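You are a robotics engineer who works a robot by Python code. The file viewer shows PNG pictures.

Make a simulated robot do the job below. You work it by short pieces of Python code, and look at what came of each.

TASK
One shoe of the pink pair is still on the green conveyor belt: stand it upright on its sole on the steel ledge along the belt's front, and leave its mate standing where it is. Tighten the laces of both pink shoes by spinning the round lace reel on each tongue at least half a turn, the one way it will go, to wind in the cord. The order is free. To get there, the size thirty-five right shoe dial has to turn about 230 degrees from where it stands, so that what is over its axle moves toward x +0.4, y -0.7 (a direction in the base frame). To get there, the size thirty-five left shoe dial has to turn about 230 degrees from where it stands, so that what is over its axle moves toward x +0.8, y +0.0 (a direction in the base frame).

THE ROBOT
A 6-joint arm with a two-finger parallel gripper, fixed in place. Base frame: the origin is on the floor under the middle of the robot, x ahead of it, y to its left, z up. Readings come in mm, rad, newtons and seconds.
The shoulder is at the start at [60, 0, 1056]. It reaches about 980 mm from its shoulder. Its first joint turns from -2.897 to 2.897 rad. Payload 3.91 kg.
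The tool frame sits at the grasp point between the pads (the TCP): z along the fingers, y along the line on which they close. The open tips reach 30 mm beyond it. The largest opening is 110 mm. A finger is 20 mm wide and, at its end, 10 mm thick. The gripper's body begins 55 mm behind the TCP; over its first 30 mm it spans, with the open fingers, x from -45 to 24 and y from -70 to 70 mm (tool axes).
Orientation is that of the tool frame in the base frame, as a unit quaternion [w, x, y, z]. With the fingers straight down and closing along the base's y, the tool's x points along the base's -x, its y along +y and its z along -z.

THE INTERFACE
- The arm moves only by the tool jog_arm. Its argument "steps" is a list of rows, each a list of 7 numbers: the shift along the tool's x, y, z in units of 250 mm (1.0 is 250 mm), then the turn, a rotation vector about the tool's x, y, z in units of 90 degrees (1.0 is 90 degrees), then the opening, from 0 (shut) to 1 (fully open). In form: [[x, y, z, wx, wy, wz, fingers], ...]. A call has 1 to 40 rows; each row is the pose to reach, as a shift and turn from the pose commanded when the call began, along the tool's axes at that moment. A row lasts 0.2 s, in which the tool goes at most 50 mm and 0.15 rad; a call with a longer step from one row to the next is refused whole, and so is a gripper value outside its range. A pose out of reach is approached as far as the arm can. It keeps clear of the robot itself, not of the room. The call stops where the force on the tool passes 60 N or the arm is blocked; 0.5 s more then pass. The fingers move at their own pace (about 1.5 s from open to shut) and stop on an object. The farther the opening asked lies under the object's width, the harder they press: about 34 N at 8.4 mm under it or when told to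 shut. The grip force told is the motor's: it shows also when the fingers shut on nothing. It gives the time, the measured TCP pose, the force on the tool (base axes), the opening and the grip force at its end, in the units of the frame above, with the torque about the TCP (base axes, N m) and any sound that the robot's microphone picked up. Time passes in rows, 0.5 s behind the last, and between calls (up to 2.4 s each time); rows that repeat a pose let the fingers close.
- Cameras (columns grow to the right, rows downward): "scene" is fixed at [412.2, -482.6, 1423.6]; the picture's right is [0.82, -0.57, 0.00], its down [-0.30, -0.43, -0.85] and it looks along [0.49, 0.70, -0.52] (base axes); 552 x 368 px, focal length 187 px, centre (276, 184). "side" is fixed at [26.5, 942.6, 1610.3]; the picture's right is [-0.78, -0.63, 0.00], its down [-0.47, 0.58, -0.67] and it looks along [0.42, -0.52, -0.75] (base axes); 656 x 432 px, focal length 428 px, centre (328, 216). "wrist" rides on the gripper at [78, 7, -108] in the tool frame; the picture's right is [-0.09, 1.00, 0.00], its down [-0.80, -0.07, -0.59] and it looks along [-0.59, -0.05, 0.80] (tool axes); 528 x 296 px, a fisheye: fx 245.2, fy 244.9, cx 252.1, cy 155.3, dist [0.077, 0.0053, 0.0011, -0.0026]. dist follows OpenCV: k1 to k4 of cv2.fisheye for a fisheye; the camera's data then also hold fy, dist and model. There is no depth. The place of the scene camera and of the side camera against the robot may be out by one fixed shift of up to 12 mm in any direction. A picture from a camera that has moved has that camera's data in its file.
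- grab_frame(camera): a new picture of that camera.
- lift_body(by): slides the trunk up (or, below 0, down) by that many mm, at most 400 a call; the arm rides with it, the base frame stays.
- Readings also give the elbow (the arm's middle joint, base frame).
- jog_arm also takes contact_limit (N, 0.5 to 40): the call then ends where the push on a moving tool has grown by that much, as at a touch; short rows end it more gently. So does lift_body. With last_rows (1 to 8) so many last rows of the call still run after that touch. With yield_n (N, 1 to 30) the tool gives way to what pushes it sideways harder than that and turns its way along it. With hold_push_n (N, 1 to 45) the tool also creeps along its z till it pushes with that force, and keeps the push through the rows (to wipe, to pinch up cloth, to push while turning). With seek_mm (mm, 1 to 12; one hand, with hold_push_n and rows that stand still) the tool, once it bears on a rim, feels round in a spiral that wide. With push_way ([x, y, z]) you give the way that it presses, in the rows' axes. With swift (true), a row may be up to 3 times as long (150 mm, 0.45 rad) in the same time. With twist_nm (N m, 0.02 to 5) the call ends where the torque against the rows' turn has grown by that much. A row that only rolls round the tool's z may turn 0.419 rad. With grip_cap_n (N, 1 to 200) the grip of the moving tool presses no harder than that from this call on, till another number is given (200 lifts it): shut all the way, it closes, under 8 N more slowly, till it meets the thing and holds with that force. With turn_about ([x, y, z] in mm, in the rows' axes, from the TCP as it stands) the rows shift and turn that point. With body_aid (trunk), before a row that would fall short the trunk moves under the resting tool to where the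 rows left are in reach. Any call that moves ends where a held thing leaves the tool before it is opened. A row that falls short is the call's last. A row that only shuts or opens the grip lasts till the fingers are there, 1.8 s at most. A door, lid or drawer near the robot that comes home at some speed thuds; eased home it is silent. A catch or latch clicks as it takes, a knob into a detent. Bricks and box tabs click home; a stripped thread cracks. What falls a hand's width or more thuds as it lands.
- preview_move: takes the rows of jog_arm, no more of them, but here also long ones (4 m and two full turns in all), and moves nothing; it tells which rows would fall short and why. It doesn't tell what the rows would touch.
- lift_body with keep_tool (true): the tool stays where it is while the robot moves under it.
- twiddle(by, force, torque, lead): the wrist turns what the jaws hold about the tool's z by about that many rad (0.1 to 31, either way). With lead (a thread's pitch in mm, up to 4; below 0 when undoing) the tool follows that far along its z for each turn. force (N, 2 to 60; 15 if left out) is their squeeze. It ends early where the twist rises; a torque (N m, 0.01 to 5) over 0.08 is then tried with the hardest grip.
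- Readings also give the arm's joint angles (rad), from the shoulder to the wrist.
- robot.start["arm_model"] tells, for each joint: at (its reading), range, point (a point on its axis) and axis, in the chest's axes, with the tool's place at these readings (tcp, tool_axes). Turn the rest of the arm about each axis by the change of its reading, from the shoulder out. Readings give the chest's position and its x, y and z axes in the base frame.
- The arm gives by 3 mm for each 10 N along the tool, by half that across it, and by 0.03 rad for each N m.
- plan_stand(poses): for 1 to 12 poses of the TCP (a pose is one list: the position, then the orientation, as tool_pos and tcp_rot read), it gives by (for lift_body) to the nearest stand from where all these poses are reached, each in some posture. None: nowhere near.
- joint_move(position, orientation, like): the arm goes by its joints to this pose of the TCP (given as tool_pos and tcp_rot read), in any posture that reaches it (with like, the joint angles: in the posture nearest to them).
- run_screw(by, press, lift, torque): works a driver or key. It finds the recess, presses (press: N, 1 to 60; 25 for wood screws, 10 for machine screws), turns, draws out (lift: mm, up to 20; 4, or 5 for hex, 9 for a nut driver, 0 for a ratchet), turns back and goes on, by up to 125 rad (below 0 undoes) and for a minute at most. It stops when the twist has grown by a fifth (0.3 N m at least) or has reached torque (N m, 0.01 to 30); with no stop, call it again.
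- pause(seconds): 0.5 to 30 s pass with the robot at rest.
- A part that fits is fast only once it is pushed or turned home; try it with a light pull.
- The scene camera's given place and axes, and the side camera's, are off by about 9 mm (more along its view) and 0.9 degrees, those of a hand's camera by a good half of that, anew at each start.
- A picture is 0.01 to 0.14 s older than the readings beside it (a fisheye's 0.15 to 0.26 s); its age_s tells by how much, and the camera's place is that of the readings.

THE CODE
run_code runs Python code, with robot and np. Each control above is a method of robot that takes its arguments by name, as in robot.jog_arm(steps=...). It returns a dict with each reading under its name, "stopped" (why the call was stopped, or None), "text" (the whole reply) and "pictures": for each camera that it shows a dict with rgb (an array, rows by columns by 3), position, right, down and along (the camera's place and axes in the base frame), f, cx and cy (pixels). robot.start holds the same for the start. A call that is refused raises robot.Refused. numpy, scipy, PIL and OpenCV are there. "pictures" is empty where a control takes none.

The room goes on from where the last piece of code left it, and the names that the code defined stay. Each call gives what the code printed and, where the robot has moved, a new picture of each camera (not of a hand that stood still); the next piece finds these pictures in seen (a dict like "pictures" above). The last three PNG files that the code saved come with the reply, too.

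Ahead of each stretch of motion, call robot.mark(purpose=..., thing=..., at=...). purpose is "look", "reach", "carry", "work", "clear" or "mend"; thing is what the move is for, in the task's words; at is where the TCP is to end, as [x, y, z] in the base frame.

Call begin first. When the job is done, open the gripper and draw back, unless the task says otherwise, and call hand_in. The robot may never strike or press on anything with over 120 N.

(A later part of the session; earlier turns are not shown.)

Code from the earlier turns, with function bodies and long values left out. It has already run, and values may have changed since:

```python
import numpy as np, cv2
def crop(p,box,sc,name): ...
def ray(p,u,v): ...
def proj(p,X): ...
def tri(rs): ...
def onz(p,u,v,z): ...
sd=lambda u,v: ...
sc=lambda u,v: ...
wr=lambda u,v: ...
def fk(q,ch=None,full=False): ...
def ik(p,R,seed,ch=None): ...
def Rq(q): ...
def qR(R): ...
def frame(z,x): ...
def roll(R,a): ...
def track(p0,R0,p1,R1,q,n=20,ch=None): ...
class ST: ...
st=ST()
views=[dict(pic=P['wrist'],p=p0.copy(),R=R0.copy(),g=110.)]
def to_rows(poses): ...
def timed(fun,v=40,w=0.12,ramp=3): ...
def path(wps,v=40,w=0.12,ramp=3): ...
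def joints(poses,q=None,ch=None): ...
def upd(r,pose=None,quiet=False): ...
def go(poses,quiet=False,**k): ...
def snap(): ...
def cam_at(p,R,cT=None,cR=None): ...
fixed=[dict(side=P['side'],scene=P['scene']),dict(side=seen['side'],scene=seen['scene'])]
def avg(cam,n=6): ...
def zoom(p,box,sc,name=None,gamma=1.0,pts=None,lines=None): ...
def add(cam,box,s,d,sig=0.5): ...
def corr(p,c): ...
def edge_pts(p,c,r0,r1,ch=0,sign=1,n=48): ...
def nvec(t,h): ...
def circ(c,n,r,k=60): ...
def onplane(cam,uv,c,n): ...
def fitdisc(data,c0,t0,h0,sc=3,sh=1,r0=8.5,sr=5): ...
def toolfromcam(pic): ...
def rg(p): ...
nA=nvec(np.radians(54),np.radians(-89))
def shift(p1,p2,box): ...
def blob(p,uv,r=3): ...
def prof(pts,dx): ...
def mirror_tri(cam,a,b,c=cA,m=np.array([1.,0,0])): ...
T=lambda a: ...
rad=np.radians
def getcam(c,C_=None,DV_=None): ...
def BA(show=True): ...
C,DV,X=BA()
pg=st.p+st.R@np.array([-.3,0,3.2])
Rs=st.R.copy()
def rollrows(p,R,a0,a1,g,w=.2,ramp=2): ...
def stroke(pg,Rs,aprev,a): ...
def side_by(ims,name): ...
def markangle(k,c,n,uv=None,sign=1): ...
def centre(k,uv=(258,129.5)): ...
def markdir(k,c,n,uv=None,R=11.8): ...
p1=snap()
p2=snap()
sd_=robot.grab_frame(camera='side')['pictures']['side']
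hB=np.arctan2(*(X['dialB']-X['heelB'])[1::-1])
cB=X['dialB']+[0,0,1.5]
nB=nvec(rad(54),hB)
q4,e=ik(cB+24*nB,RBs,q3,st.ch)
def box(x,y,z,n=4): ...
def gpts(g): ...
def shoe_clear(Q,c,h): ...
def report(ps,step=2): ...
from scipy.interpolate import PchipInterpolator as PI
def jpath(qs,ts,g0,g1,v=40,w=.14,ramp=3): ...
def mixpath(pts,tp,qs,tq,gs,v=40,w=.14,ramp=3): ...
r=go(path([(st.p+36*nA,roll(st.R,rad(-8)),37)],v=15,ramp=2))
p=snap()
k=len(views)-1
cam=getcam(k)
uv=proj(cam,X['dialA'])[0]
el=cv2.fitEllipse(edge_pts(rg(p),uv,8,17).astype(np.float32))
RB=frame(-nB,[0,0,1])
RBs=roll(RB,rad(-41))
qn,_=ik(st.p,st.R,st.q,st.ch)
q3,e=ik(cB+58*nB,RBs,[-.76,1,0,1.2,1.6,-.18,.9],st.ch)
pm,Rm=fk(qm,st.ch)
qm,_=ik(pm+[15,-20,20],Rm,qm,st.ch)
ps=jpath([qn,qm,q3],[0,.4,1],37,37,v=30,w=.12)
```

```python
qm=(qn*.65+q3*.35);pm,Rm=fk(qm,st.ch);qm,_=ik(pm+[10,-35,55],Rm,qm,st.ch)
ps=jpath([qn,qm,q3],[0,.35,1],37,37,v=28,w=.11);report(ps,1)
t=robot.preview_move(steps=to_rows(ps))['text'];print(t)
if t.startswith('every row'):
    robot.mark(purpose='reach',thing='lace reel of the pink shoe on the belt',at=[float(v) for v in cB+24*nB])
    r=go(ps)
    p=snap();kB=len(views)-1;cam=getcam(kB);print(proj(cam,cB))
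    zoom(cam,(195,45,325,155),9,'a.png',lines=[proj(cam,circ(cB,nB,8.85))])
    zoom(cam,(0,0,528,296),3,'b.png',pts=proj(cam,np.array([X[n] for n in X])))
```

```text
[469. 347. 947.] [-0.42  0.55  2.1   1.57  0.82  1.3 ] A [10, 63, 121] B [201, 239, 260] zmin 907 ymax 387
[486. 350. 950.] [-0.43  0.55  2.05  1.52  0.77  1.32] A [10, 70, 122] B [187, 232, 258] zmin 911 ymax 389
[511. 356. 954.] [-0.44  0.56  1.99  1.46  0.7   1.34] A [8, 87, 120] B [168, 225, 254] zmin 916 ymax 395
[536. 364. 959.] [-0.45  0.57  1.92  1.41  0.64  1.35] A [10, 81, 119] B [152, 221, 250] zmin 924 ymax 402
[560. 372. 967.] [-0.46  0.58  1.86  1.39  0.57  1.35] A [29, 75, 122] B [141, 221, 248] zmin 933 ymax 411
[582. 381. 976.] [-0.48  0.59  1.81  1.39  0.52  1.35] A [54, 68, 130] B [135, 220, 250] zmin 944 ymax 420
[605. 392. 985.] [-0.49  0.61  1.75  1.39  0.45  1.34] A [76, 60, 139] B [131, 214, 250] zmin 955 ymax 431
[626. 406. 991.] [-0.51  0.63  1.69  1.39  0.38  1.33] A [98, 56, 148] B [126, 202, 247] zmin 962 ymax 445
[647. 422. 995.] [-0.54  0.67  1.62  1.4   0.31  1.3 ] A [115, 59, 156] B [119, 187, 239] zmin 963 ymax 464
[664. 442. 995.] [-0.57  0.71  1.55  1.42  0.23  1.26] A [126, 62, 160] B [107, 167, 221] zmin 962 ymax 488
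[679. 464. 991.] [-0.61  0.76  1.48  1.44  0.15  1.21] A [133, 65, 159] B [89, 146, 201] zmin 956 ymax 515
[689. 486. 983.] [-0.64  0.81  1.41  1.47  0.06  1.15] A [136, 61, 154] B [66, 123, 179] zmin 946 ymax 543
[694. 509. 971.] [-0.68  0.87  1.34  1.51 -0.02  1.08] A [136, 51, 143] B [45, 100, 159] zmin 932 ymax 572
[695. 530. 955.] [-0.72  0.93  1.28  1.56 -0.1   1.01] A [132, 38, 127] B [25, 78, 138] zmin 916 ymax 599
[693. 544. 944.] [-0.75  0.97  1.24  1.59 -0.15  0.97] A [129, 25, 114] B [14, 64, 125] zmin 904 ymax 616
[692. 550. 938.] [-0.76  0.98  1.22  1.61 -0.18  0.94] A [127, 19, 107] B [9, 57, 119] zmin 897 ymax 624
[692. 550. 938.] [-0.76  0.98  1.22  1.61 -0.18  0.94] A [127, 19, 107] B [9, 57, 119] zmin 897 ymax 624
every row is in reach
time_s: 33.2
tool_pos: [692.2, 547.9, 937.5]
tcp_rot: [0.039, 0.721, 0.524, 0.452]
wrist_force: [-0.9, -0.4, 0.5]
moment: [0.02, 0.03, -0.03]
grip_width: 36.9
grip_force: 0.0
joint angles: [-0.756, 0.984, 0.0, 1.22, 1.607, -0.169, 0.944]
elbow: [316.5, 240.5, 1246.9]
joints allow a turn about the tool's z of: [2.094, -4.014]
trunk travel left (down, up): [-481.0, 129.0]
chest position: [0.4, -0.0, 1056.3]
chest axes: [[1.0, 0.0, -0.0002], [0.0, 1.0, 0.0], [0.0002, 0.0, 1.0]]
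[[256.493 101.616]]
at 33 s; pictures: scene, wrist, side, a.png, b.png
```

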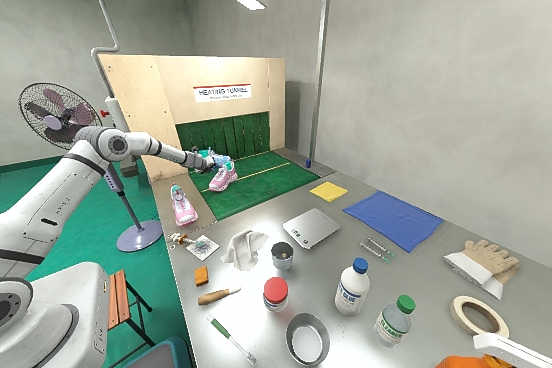

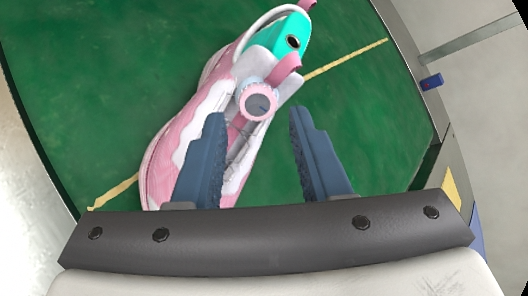

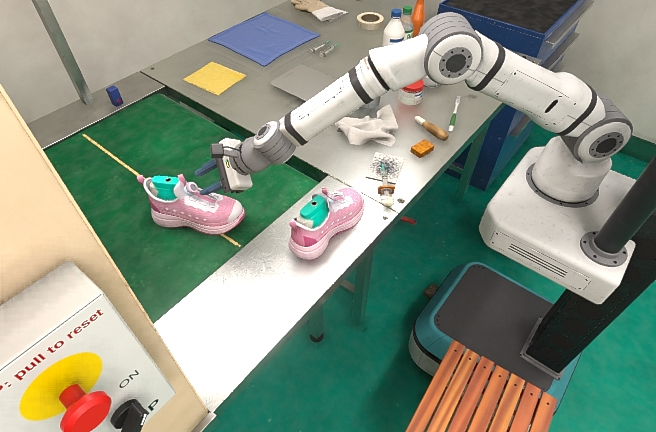

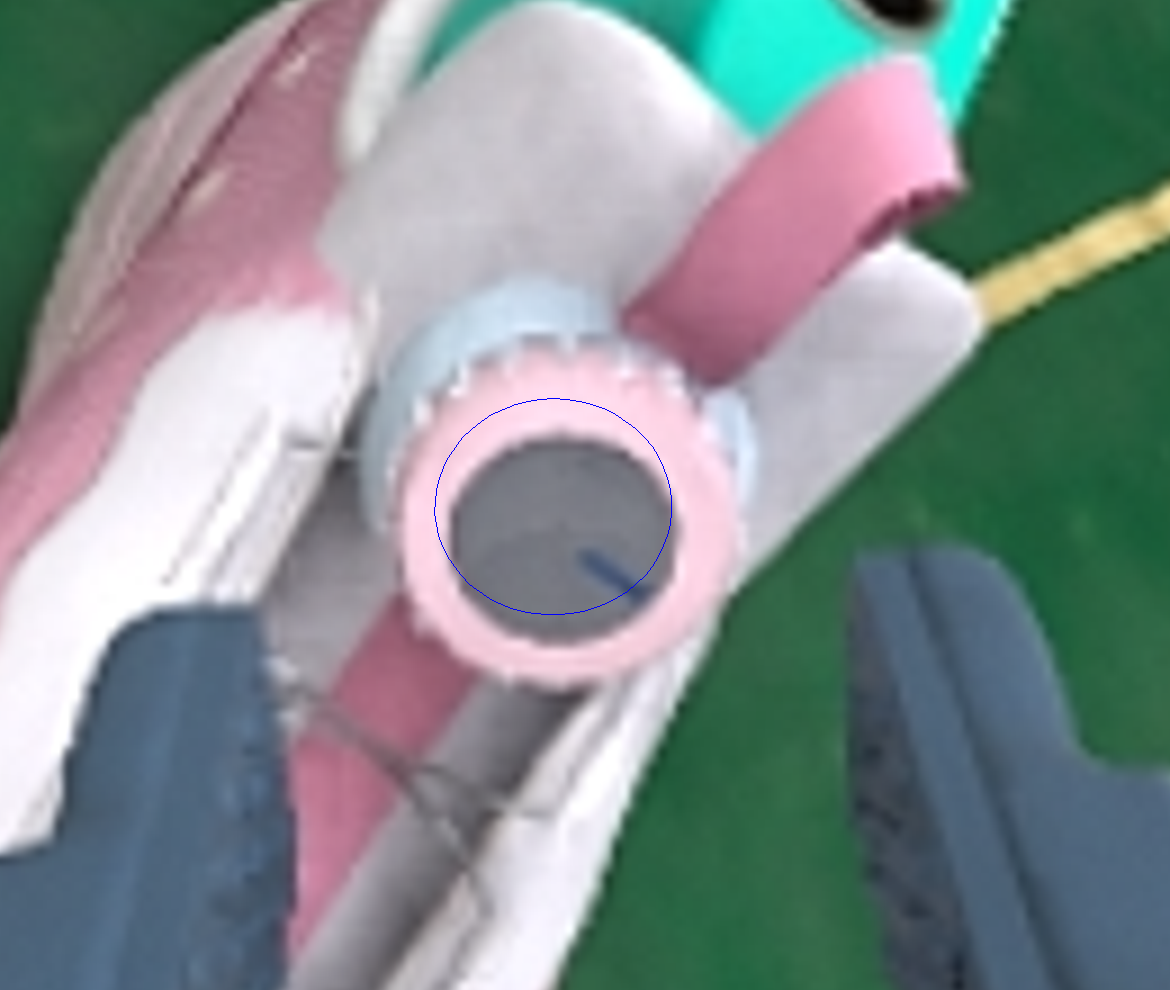

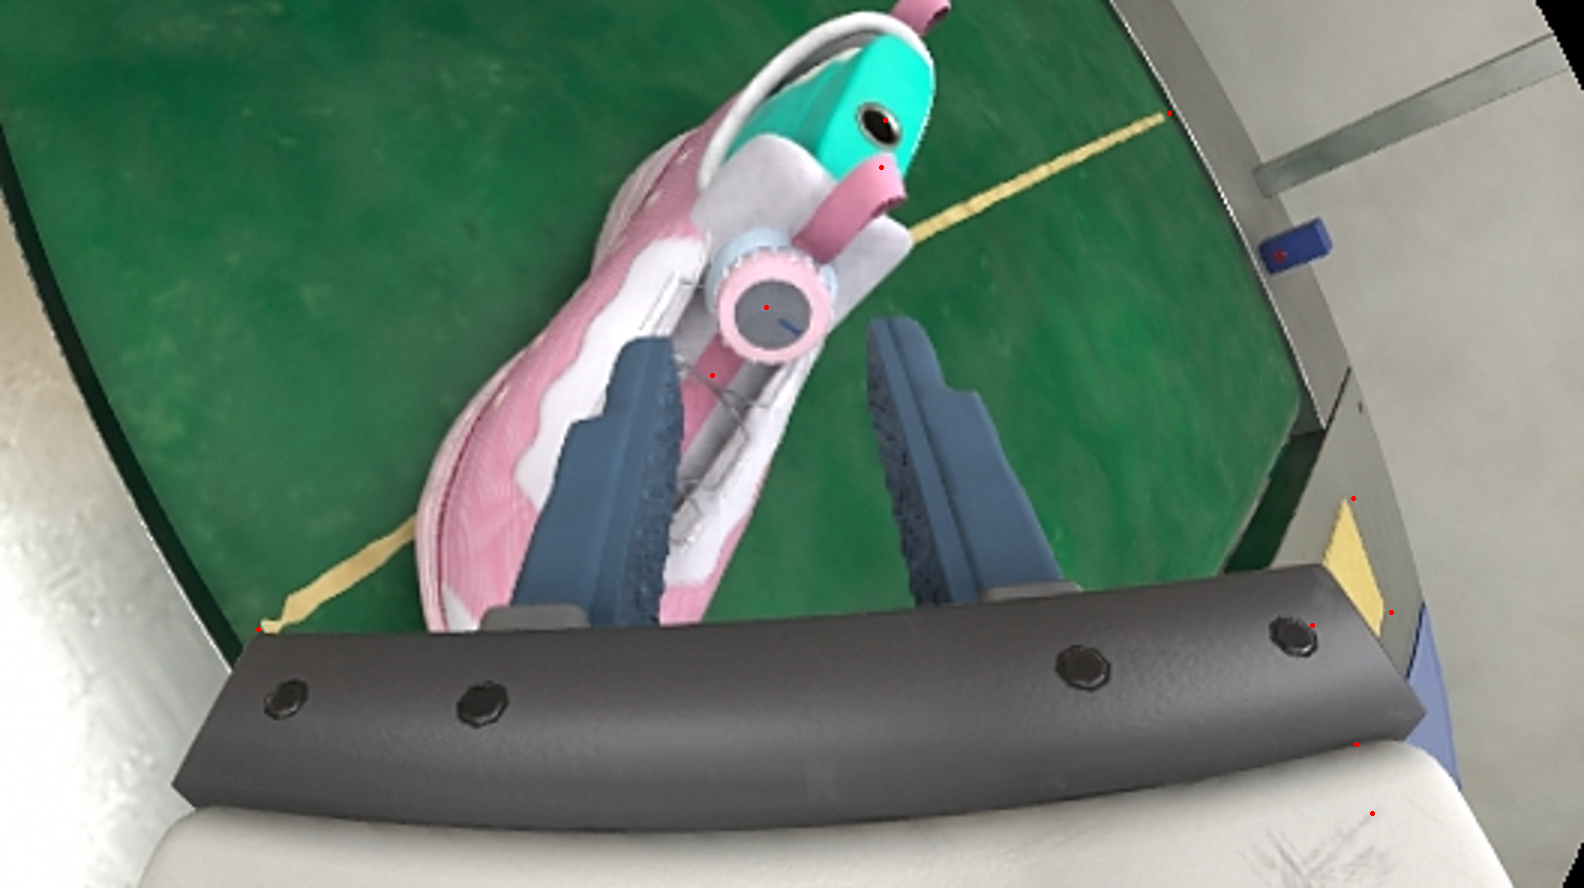

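```python
p=views[kB]['pic']
eB=edge_pts(p,(257.7,104.8),9,16);eB=np.delete(eB,range(3,8),0);el=cv2.fitEllipse(eB.astype(np.float32));print(el)
add(kB,(0,0),1,dict(dialB=el[0]),.3)
add(kB,(0,0),3,dict(holeB=(880,125)),.4);add(kB,(0,0),3,dict(yel=(262,628),yel2=(1164,116),y1=(1346,497),y4=(1384,609)),.8)
C,DV,X=BA()
for n in ['dialA','holeA','heelA','dialB','holeB','tabB','heelB','lscrew','jb','wf','wb','yel']: print(n,X[n])
pt,Rt=toolfromcam(corr(p,DV[kB]));print('dial in tool',Rt.T@(X['dialB']-pt))
xb=fitdisc([(getcam(kB),eB)],X['dialB'],.94,hB,sc=5,r0=8.8,sr=.03);print(Rt.T@(xb[:3]-pt))
print('heading',np.degrees(np.arctan2(*(X['dialB']-X['holeB'])[1::-1])),np.degrees(np.arctan2(*(X['dialB']-X['heelB'])[1::-1])))
print('mark',markdir(kB,X['dialB'],nB,el[0],R=9.5))
```

```text
((257.5681457519531, 105.00328826904297), (23.398435592651367, 25.729537963867188), 87.38006591796875)
cost 43.10093710148848 309 {'wrist': array([-3.131, -1.059, 13.856, -0.006,  0.002, -0.001]), 'side': array([ 2.126, -6.622, 12.378, -0.001, -0.002,  0.001]), 'scene': array([ 5.915, -3.96 , 15.23 ,  0.004, -0.005,  0.013])} {0: array([ 0.225, -0.017,  0.099,  0.   ,  0.001,  0.   ]), 1: array([ 0.68 , -0.423,  0.104,  0.   ,  0.   ,  0.   ]), 2: array([-0.093, -0.201,  0.528,  0.   ,  0.   , -0.001]), 3: array([-1.101, -0.073, -0.51 , -0.   , -0.002,  0.001]), 4: array([ 0.107,  0.577, -0.744, -0.   , -0.001, -0.001]), 14: array([-0.146, -0.17 , -0.395,  0.   ,  0.001,  0.   ])}
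res ('holeA', 3) [-1.928  2.573]
res ('dialB', 4) [0.636 1.323]
dialA [461.729 392.905 910.214]
holeA [460.989 450.103 925.406]
heelA [461.418 520.525 923.548]
dialB [733.302 572.006 901.479]
holeB [783.686 601.073 915.607]
tabB [748.888 584.642 937.01 ]
heelB [840.254 637.787 918.337]
lscrew [370.776 287.241 798.734]
jb [582.133 253.16  797.952]
wf [359.131 874.958 797.422]
wb [586.964 872.051 796.95 ]
yel [596.227 576.125 791.623]
dial in tool [-0.762  0.462 56.606]
disc [733.4   571.788 901.302] tilt 53.3173119934051 head -149.3059390999094 r 8.79938689677635 rms 0.057908434614277304
[-1.039  0.536 56.687]
heading -150.01843612468045 -148.40606356541645
mark (np.float64(90.9), np.float64(92.0))
at 33 s; pictures: none, as the robot has not moved
```

```python
cB=X['dialB'].copy()
pgB=st.p+st.R@np.array([-.9,.5,32.8]); RsB=st.R.copy()
ps=path([(pgB,RsB,37)],v=8,ramp=2);print(joints(ps)[-1]);t=robot.preview_move(steps=to_rows(ps))['text'];print(t)
r=go(ps,contact_limit=4)
p=snap();k=len(views)-1;print(centre(k),markdir(k,cB,nB))
zoom(p,(195,70,325,180),8,'a.png')
```

```text
[ -0.75    1.082   1.073   1.882  -0.178   0.664   0.    715.136 562.543
 918.14 ]
every row is in reach
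time_s: 35.1
tool_pos: [716.2, 561.0, 916.5]
tcp_rot: [0.039, 0.721, 0.524, 0.452]
wrist_force: [0.0, 0.3, 0.8]
moment: [-0.04, 0.01, 0.03]
grip_width: 36.9
grip_force: 0.1
joint angles: [-0.747, 1.082, 0.0, 1.073, 1.894, -0.169, 0.649]
elbow: [331.7, 249.6, 1208.0]
joints allow a turn about the tool's z of: [2.443, -3.665]
trunk travel left (down, up): [-481.0, 129.0]
chest position: [0.4, 0.1, 1056.3]
chest axes: [[1.0, 0.0, -0.0002], [0.0, 1.0, -0.0001], [0.0002, 0.0001, 1.0]]
((258.5342102050781, 127.51619720458984), (27.196088790893555, 30.142560958862305), 86.24585723876953) (np.float64(90.6), np.float64(92.0))
at 35 s; pictures: scene, wrist, side, a.png
```

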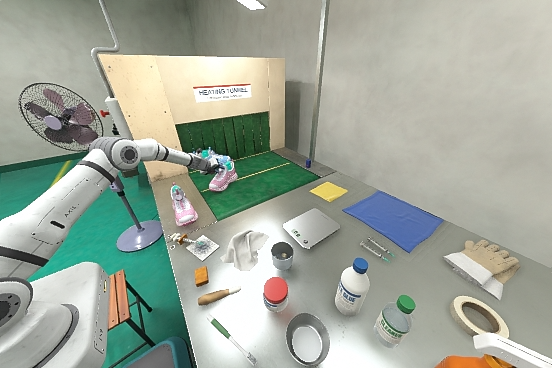

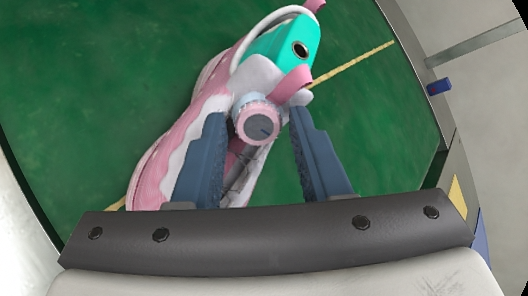

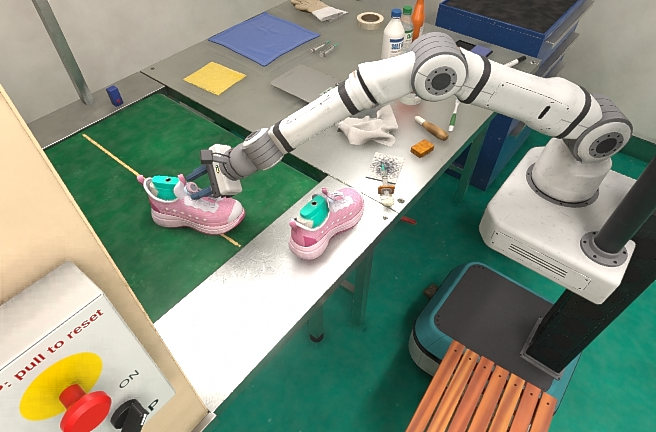

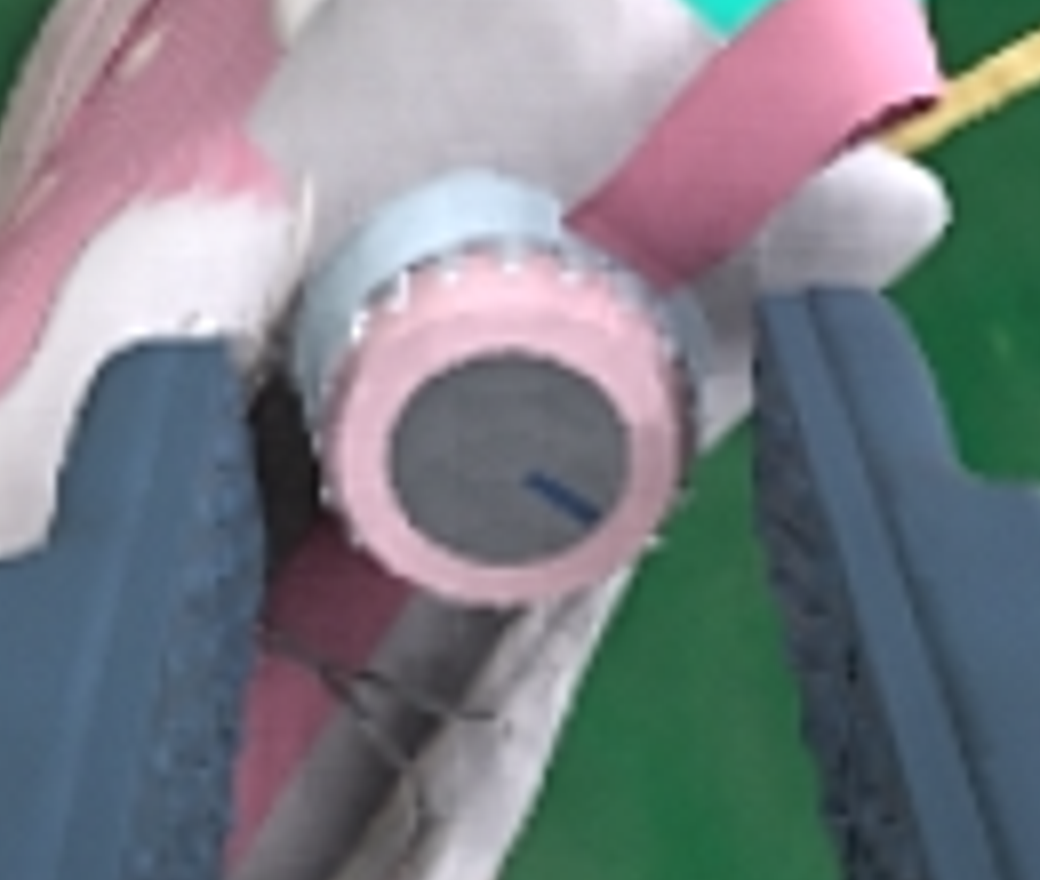

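```python
robot.mark(purpose='work',thing='lace reel of the pink shoe on the belt',at=[float(v) for v in pgB])
r=go([(pgB,RsB,0)],quiet=True,grip_cap_n=15);print('shut',r['stopped'],r['wrist_force'],r['grip_width'],r['grip_force'])
p1=snap()
if 25<r['grip_width']<29:
    r=go(rollrows(pgB,RsB,0,rad(81),0),twist_nm=.3)
p2=snap();k=len(views)-1;print(centre(k),markdir(k,cB,nB))
side_by([zoom(q,(210,80,310,175),7) for q in(p1,p2)],'a.png')
sd_=robot.grab_frame(camera='side')['pictures']['side'];print('shoe',shift(fixed[2]['side'],sd_,(135,205,250,240)))
```

```text
shut None [-0.8, 0.1, 0.4] 27.2 12.6
time_s: 38.5
tool_pos: [715.1, 562.1, 917.6]
tcp_rot: [-0.264, 0.889, -0.071, 0.368]
wrist_force: [-0.8, -0.9, 0.3]
moment: [-0.13, 0.04, -0.06]
grip_width: 27.2
grip_force: 12.5
joint angles: [-0.747, 1.082, 0.0, 1.072, 1.911, -0.175, 2.051]
elbow: [331.6, 249.9, 1211.3]
joints allow a turn about the tool's z of: [0.873, -5.061]
trunk travel left (down, up): [-481.0, 129.0]
chest position: [0.3, -0.1, 1056.3]
chest axes: [[1.0, 0.0, -0.0001], [0.0, 1.0, 0.0001], [0.0001, -0.0001, 1.0]]
((257.7167053222656, 128.20489501953125), (26.614614486694336, 30.81009864807129), 88.61029815673828) (np.float64(174.2), np.float64(174.7))
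shoe (array([-0.116,  0.104], dtype=float32), 0.981436989013287)
at 38 s; pictures: scene, wrist, side, a.png
```

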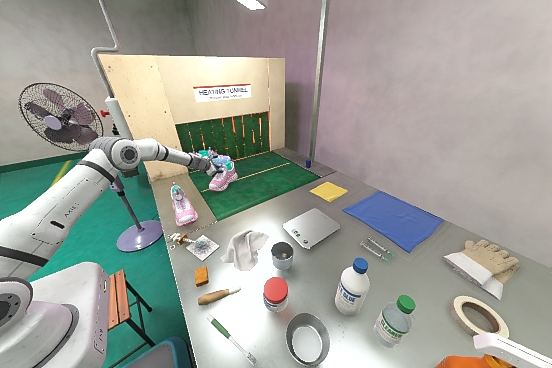

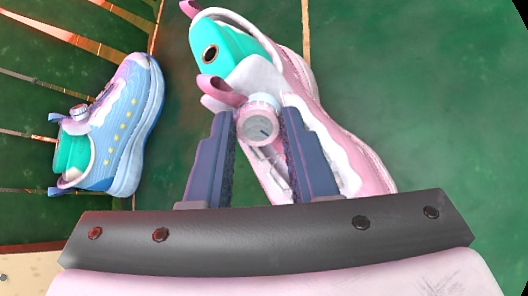

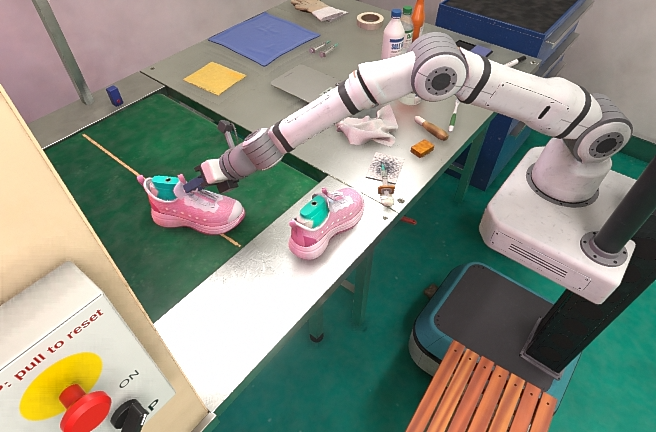

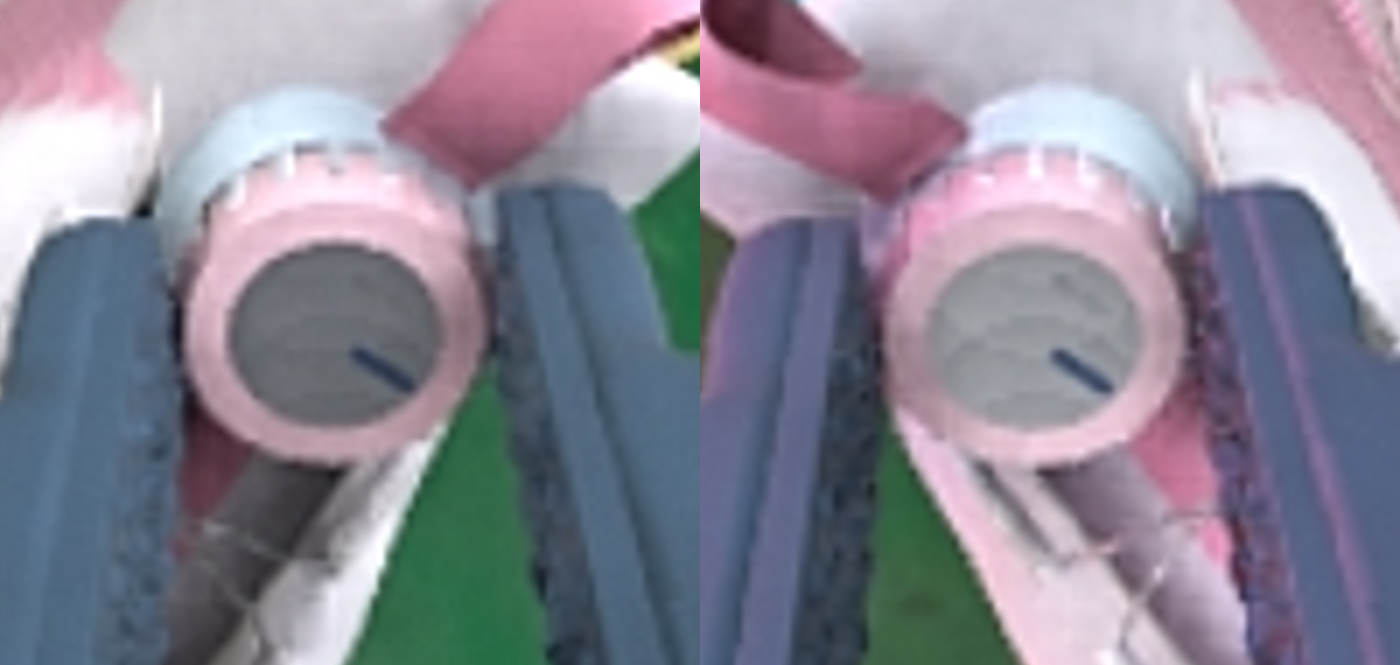

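```python
kB2=len(views)-1
p1,p2=stroke(pgB,RsB,rad(81),rad(81))
side_by([zoom(q,(210,80,310,175),7) for q in(p1,p2)],'a.png')
for k in (len(views)-2,len(views)-1): print(k,centre(k)[0],markdir(k,cB,nB))
```

```text
back None [0.8, -0.1, 0.1] 36.8
shut None [-0.3, -0.5, 0.0] 26.9 13.0
time_s: 43.9
tool_pos: [716.2, 561.5, 915.6]
tcp_rot: [-0.264, 0.888, -0.072, 0.37]
wrist_force: [1.9, -1.3, 0.4]
moment: [-0.06, -0.03, -0.05]
grip_width: 26.9
grip_force: 12.9
joint angles: [-0.749, 1.084, 0.0, 1.072, 1.869, -0.18, 2.093]
elbow: [333.8, 250.8, 1211.0]
joints allow a turn about the tool's z of: [0.873, -5.061]
trunk travel left (down, up): [-481.0, 129.0]
chest position: [0.5, -0.1, 1056.3]
chest axes: [[1.0, 0.0, -0.0003], [0.0, 1.0, 0.0001], [0.0003, -0.0001, 1.0]]
18 (258.79150390625, 129.0388641357422) (np.float64(169.6), np.float64(167.0))
19 (257.89544677734375, 128.82872009277344) (np.float64(254.3), np.float64(251.7))
at 44 s; pictures: scene, wrist, side, a.png
```

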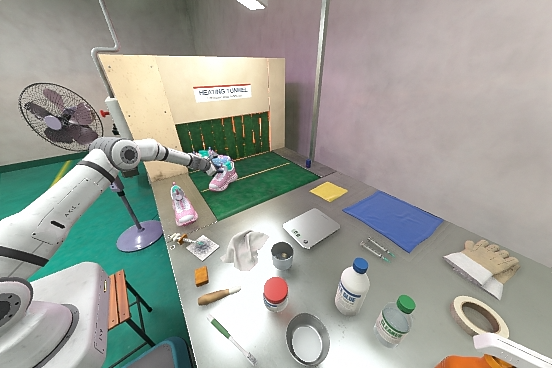

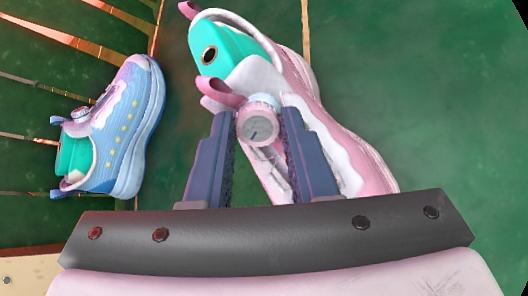

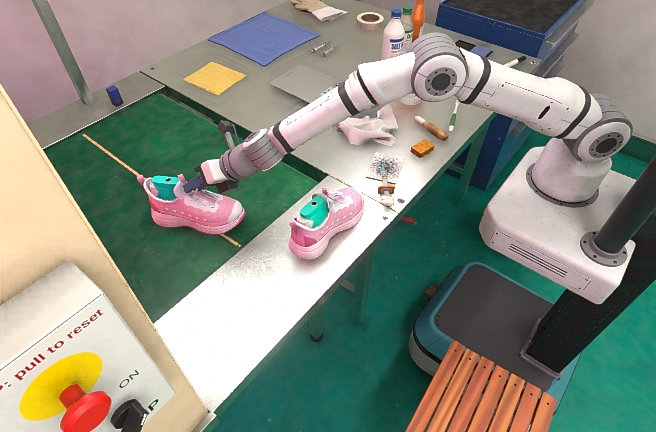

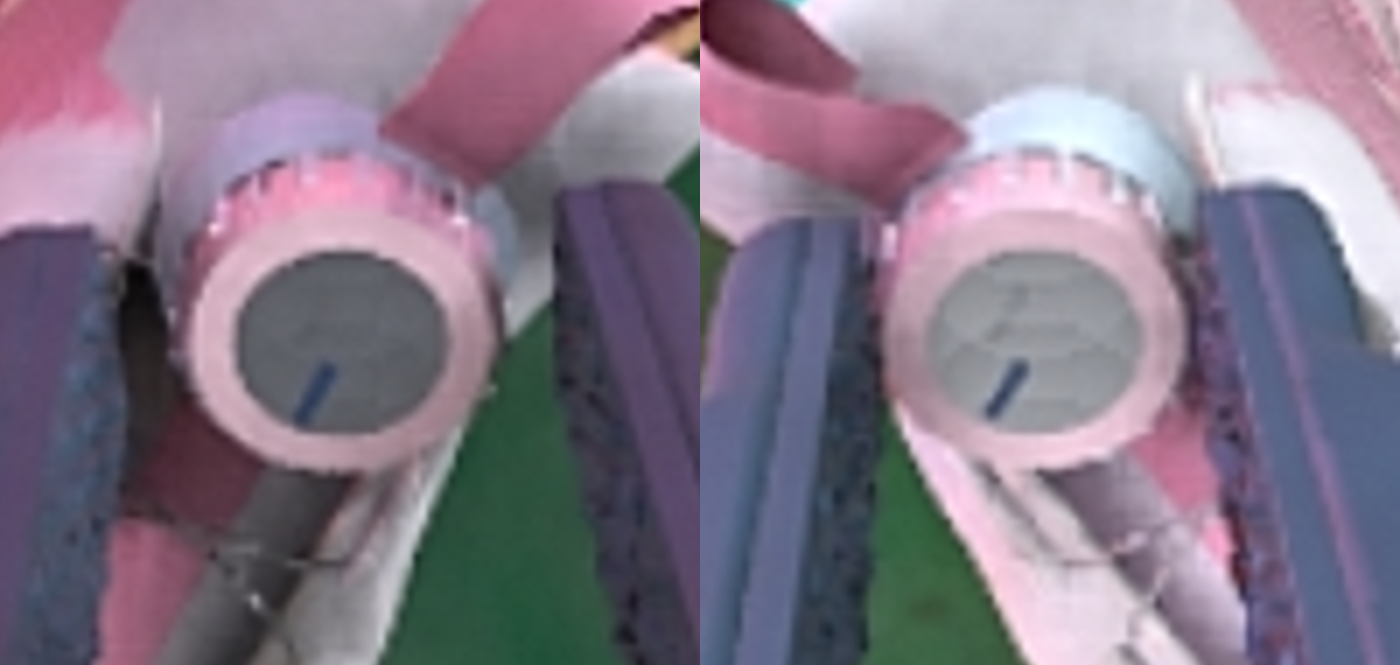

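```python
p1,p2=stroke(pgB,RsB,rad(81),rad(82))
side_by([zoom(q,(210,80,310,175),7) for q in(p1,p2)],'a.png')
for k in (len(views)-2,len(views)-1): print(k,centre(k)[0],markdir(k,cB,nB))
zoom(p1,(110,0,350,215),5,'b.png');zoom(p2,(170,0,410,215),5,'c.png')
sd_=robot.grab_frame(camera='side')['pictures']['side'];print('shoe',shift(fixed[2]['side'],sd_,(135,205,250,240)))
```

```text
back None [0.4, -0.4, 0.0] 36.8
shut None [-0.4, -0.2, 0.2] 26.9 12.7
time_s: 49.7
tool_pos: [716.2, 561.5, 915.5]
tcp_rot: [-0.265, 0.888, -0.078, 0.368]
wrist_force: [0.0, 0.8, 0.4]
moment: [-0.07, 0.0, 0.01]
grip_width: 26.9
grip_force: 12.8
joint angles: [-0.749, 1.084, 0.0, 1.07, 1.878, -0.18, 2.098]
elbow: [333.3, 253.9, 1212.6]
joints allow a turn about the tool's z of: [0.873, -5.061]
trunk travel left (down, up): [-481.0, 129.0]
chest position: [0.3, 0.1, 1056.3]
chest axes: [[1.0, 0.0, -0.0001], [0.0, 1.0, -0.0001], [0.0001, 0.0001, 1.0]]
20 (258.48236083984375, 128.68484497070312) (np.float64(252.2), np.float64(248.0))
21 (257.8467102050781, 128.71449279785156) (np.float64(336.6), np.float64(330.2))
shoe (array([-0.054,  0.023], dtype=float32), 0.986170459600391)
at 50 s; pictures: scene, wrist, side, a.png, b.png, c.png
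```

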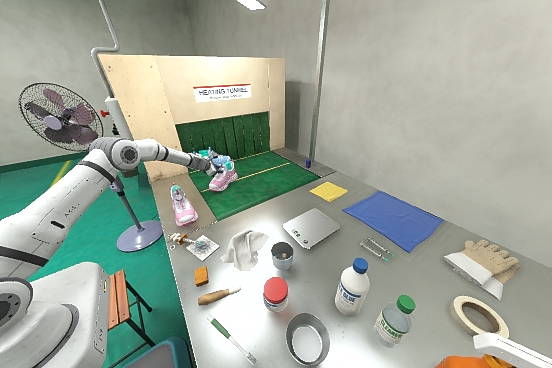

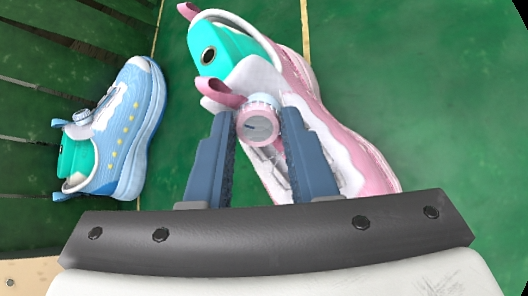

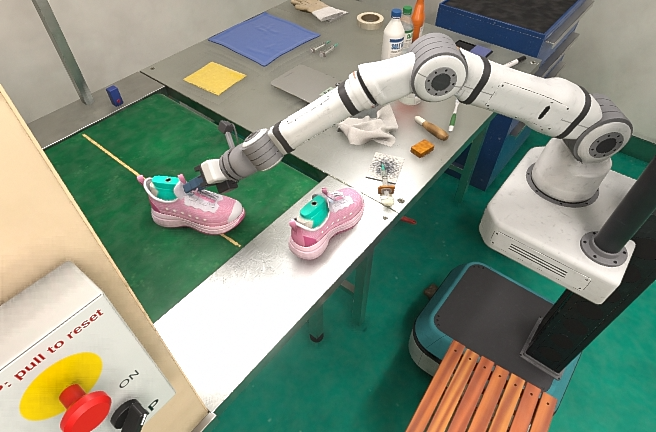

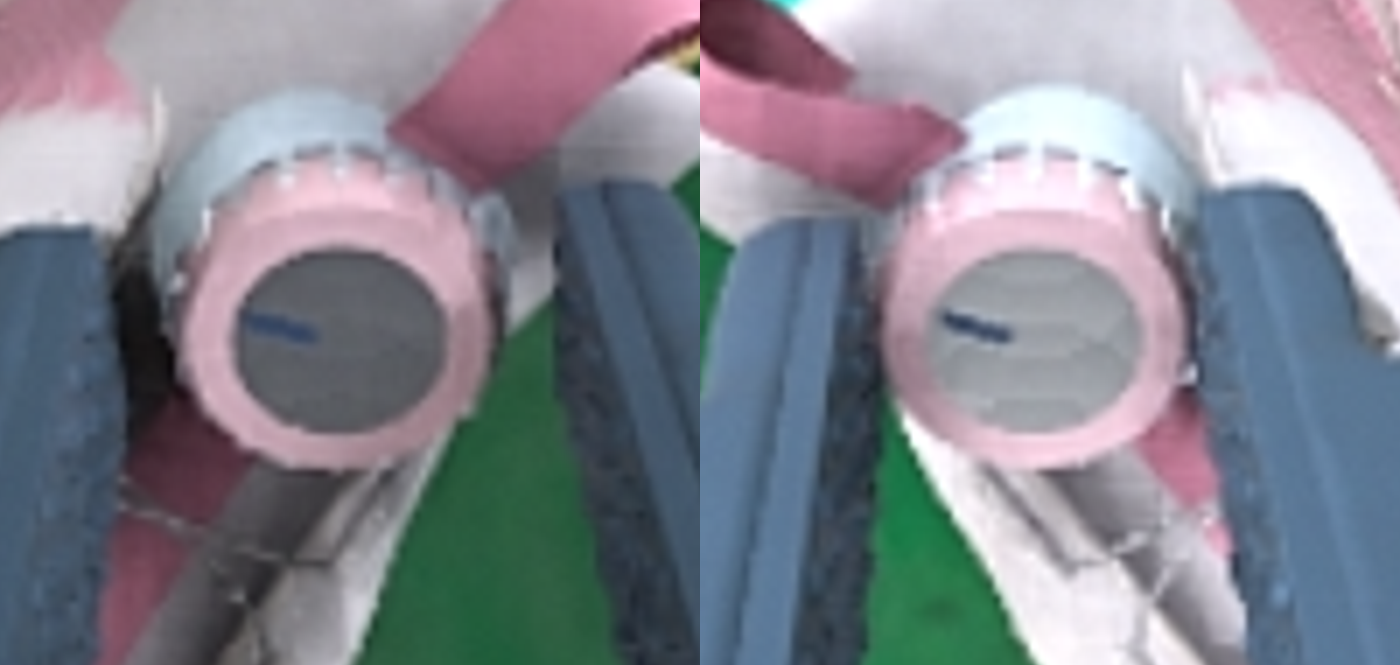

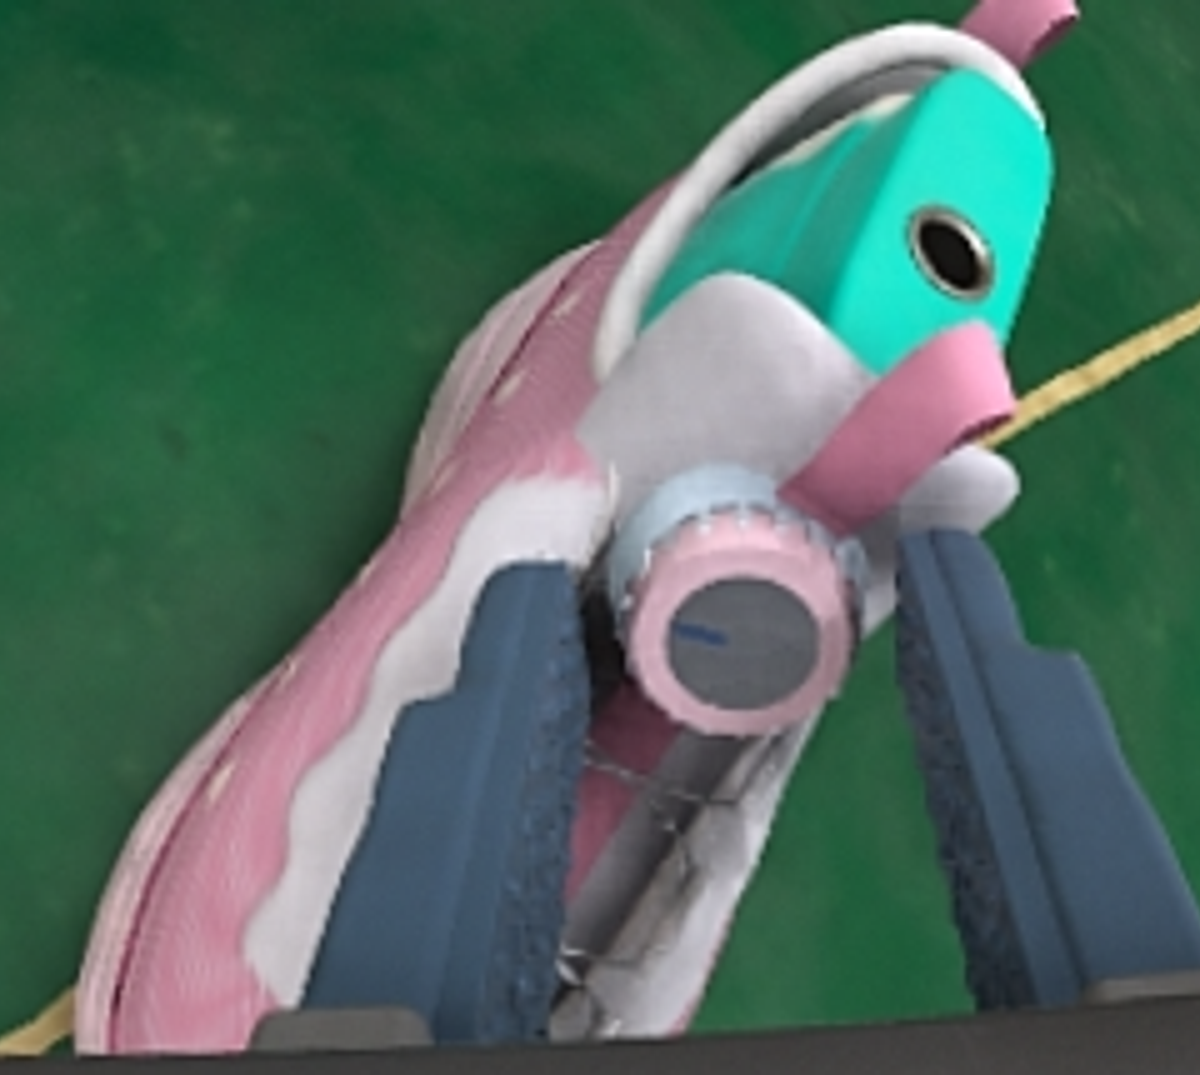

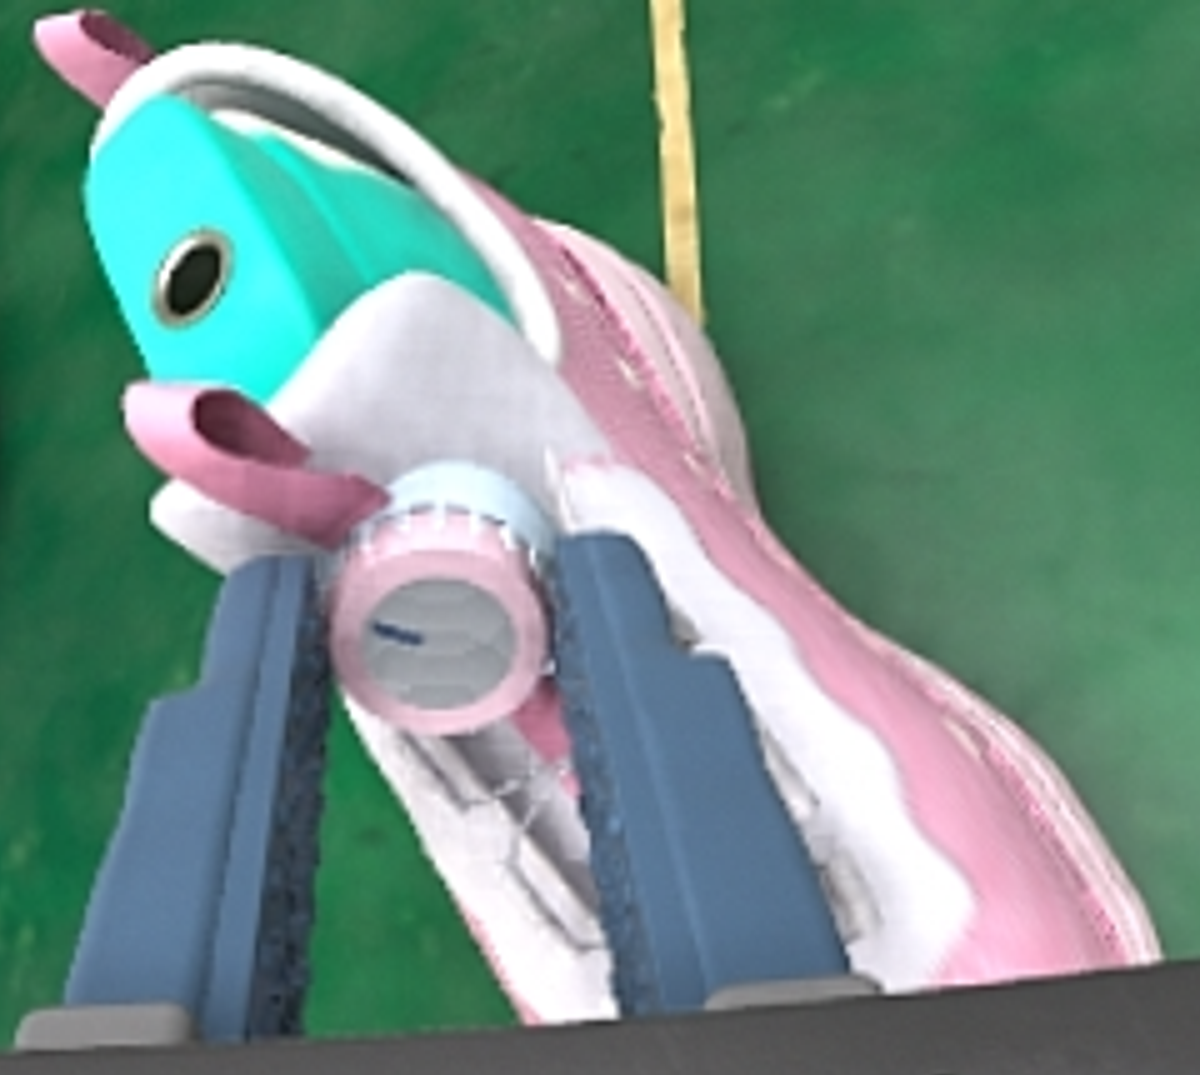

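```python
k1,k2=len(views)-2,len(views)-1
hB=rad(-149.2); fB=np.array([np.cos(hB),np.sin(hB),0]);lB=np.array([-fB[1],fB[0],0]);ez=np.array([0,0,1.]);oB=cB-[0,0,112]
loc=lambda Q:np.array([(Q-oB)@fB,(Q-oB)@lB,(Q-oB)@ez])
for a,b in zip([(236,294),(272,303),(313,315),(350,328),(387,341),(425,350)],[(569,302),(513,386),(440,478),(368,575),(285,675),(219,783)]):
    Q,e=tri([ray(getcam('side'),120+a[0]/5,150+a[1]/5),ray(getcam(k1),110+b[0]/5,b[1]/5)]);print('outer',loc(Q),e)
for n in ['a6','a5','a4','a3','a2','a1']: print('inner (mate)',X['dialA'][1]-X[n][1],X['dialA'][0]-X[n][0],X[n][2]-798.5)
Q,e=tri([ray(getcam(k1),110+951/5,253/5),ray(getcam(k2),170+193/5,277/5)]);print('hole',loc(Q),e)
print('toe',loc(tri([ray(getcam('side'),120+622/5,150+312/5),ray(getcam(4),345+185/10,85+530/10)])[0]))
def shoe_tool(o,h,f0,h0,tau,l0=0):
    f=np.array([np.cos(h),np.sin(h),0]);l=np.array([-f[1],f[0],0]);n=nvec(rad(tau),h)
    return o+f0*f+l0*l+h0*ez+30*n,frame(-n,ez)
oP=np.array([466,712,798.5])
for tau in(46,50,54):
    pG,RG_=shoe_tool(oB,hB,-24,52,tau,-1.5);qG,e=ik(pG,RG_,[-.75,1.2,0,.8,2.5,-.3,.8],st.ch)
    pP,RP=shoe_tool(oP,rad(-90),-24,52,tau,-1.5);qP,e2_=ik(pP,RP,[-.95,1.2,0,1,1.2,.5,1.5],st.ch);print(tau,qG,e,qP,e2_)
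cam=corr(sd_,C['side']);pt,Rt=np.array(st.last['tool_pos']),st.R
L=[proj(cam,circ(pt-z*Rt[:,2],Rt[:,2],r_)) for z,r_ in[(110,45),(150,45),(205,45)]]
B_=np.array([[-45,-70],[24,-70],[24,70],[-45,70],[-45,-70]])
L+=[proj(cam,pt+np.c_[B_,np.full(5,z)]@Rt.T) for z in(-55,-85)]
zoom(cam,(130,90,370,270),6,'a.png',lines=L)
```

```text
outer [-67.144 -31.477  60.896] [1.2, 1.2]
outer [-49.619 -31.908  57.179] [0.8, 0.8]
outer [-29.13  -34.319  54.394] [1.1, 1.1]
outer [-10.827 -36.259  49.759] [0.8, 0.8]
outer [  8.665 -39.791  47.186] [0.5, 0.5]
outer [ 27.379 -40.703  44.598] [0.5, 0.5]
inner (mate) -66.10507292755796 30.420588651748403 61.1649045019434
inner (mate) -47.178971684401176 29.832787109592346 59.670702504740575
inner (mate) -28.56167372258102 28.928433887488325 54.99981125003262
inner (mate) -9.477076082453891 30.505628580709242 51.48890407397562
inner (mate) 9.097363307812316 35.02152445846866 48.85106652750426
inner (mate) 28.77963103808247 38.86830681500487 48.39155089880944
hole [-56.96    1.184 127.805] [0.5, 0.5]
toe [112.165   2.155  37.952]
46 [-0.739  1.273  0.     0.764  2.698 -0.342  0.562] 2.201788571006317e-15 [-0.952  1.109  0.     1.091  1.091  0.49   1.643] 1.3979617841069716e-15
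50 [-0.742  1.251  0.     0.848  2.42  -0.238  0.84 ] 8.307462014012079e-16 [-0.942  1.105  0.     1.138  1.316  0.484  1.42 ] 1.0114252363425906e-15
54 [-0.745  1.238  0.     0.915  1.895 -0.177  1.365] 2.8901504061609167e-15 [-0.934  1.106  0.     1.177  1.53   0.503  1.208] 8.849690551960428e-16
at 50 s; pictures: a.png
```

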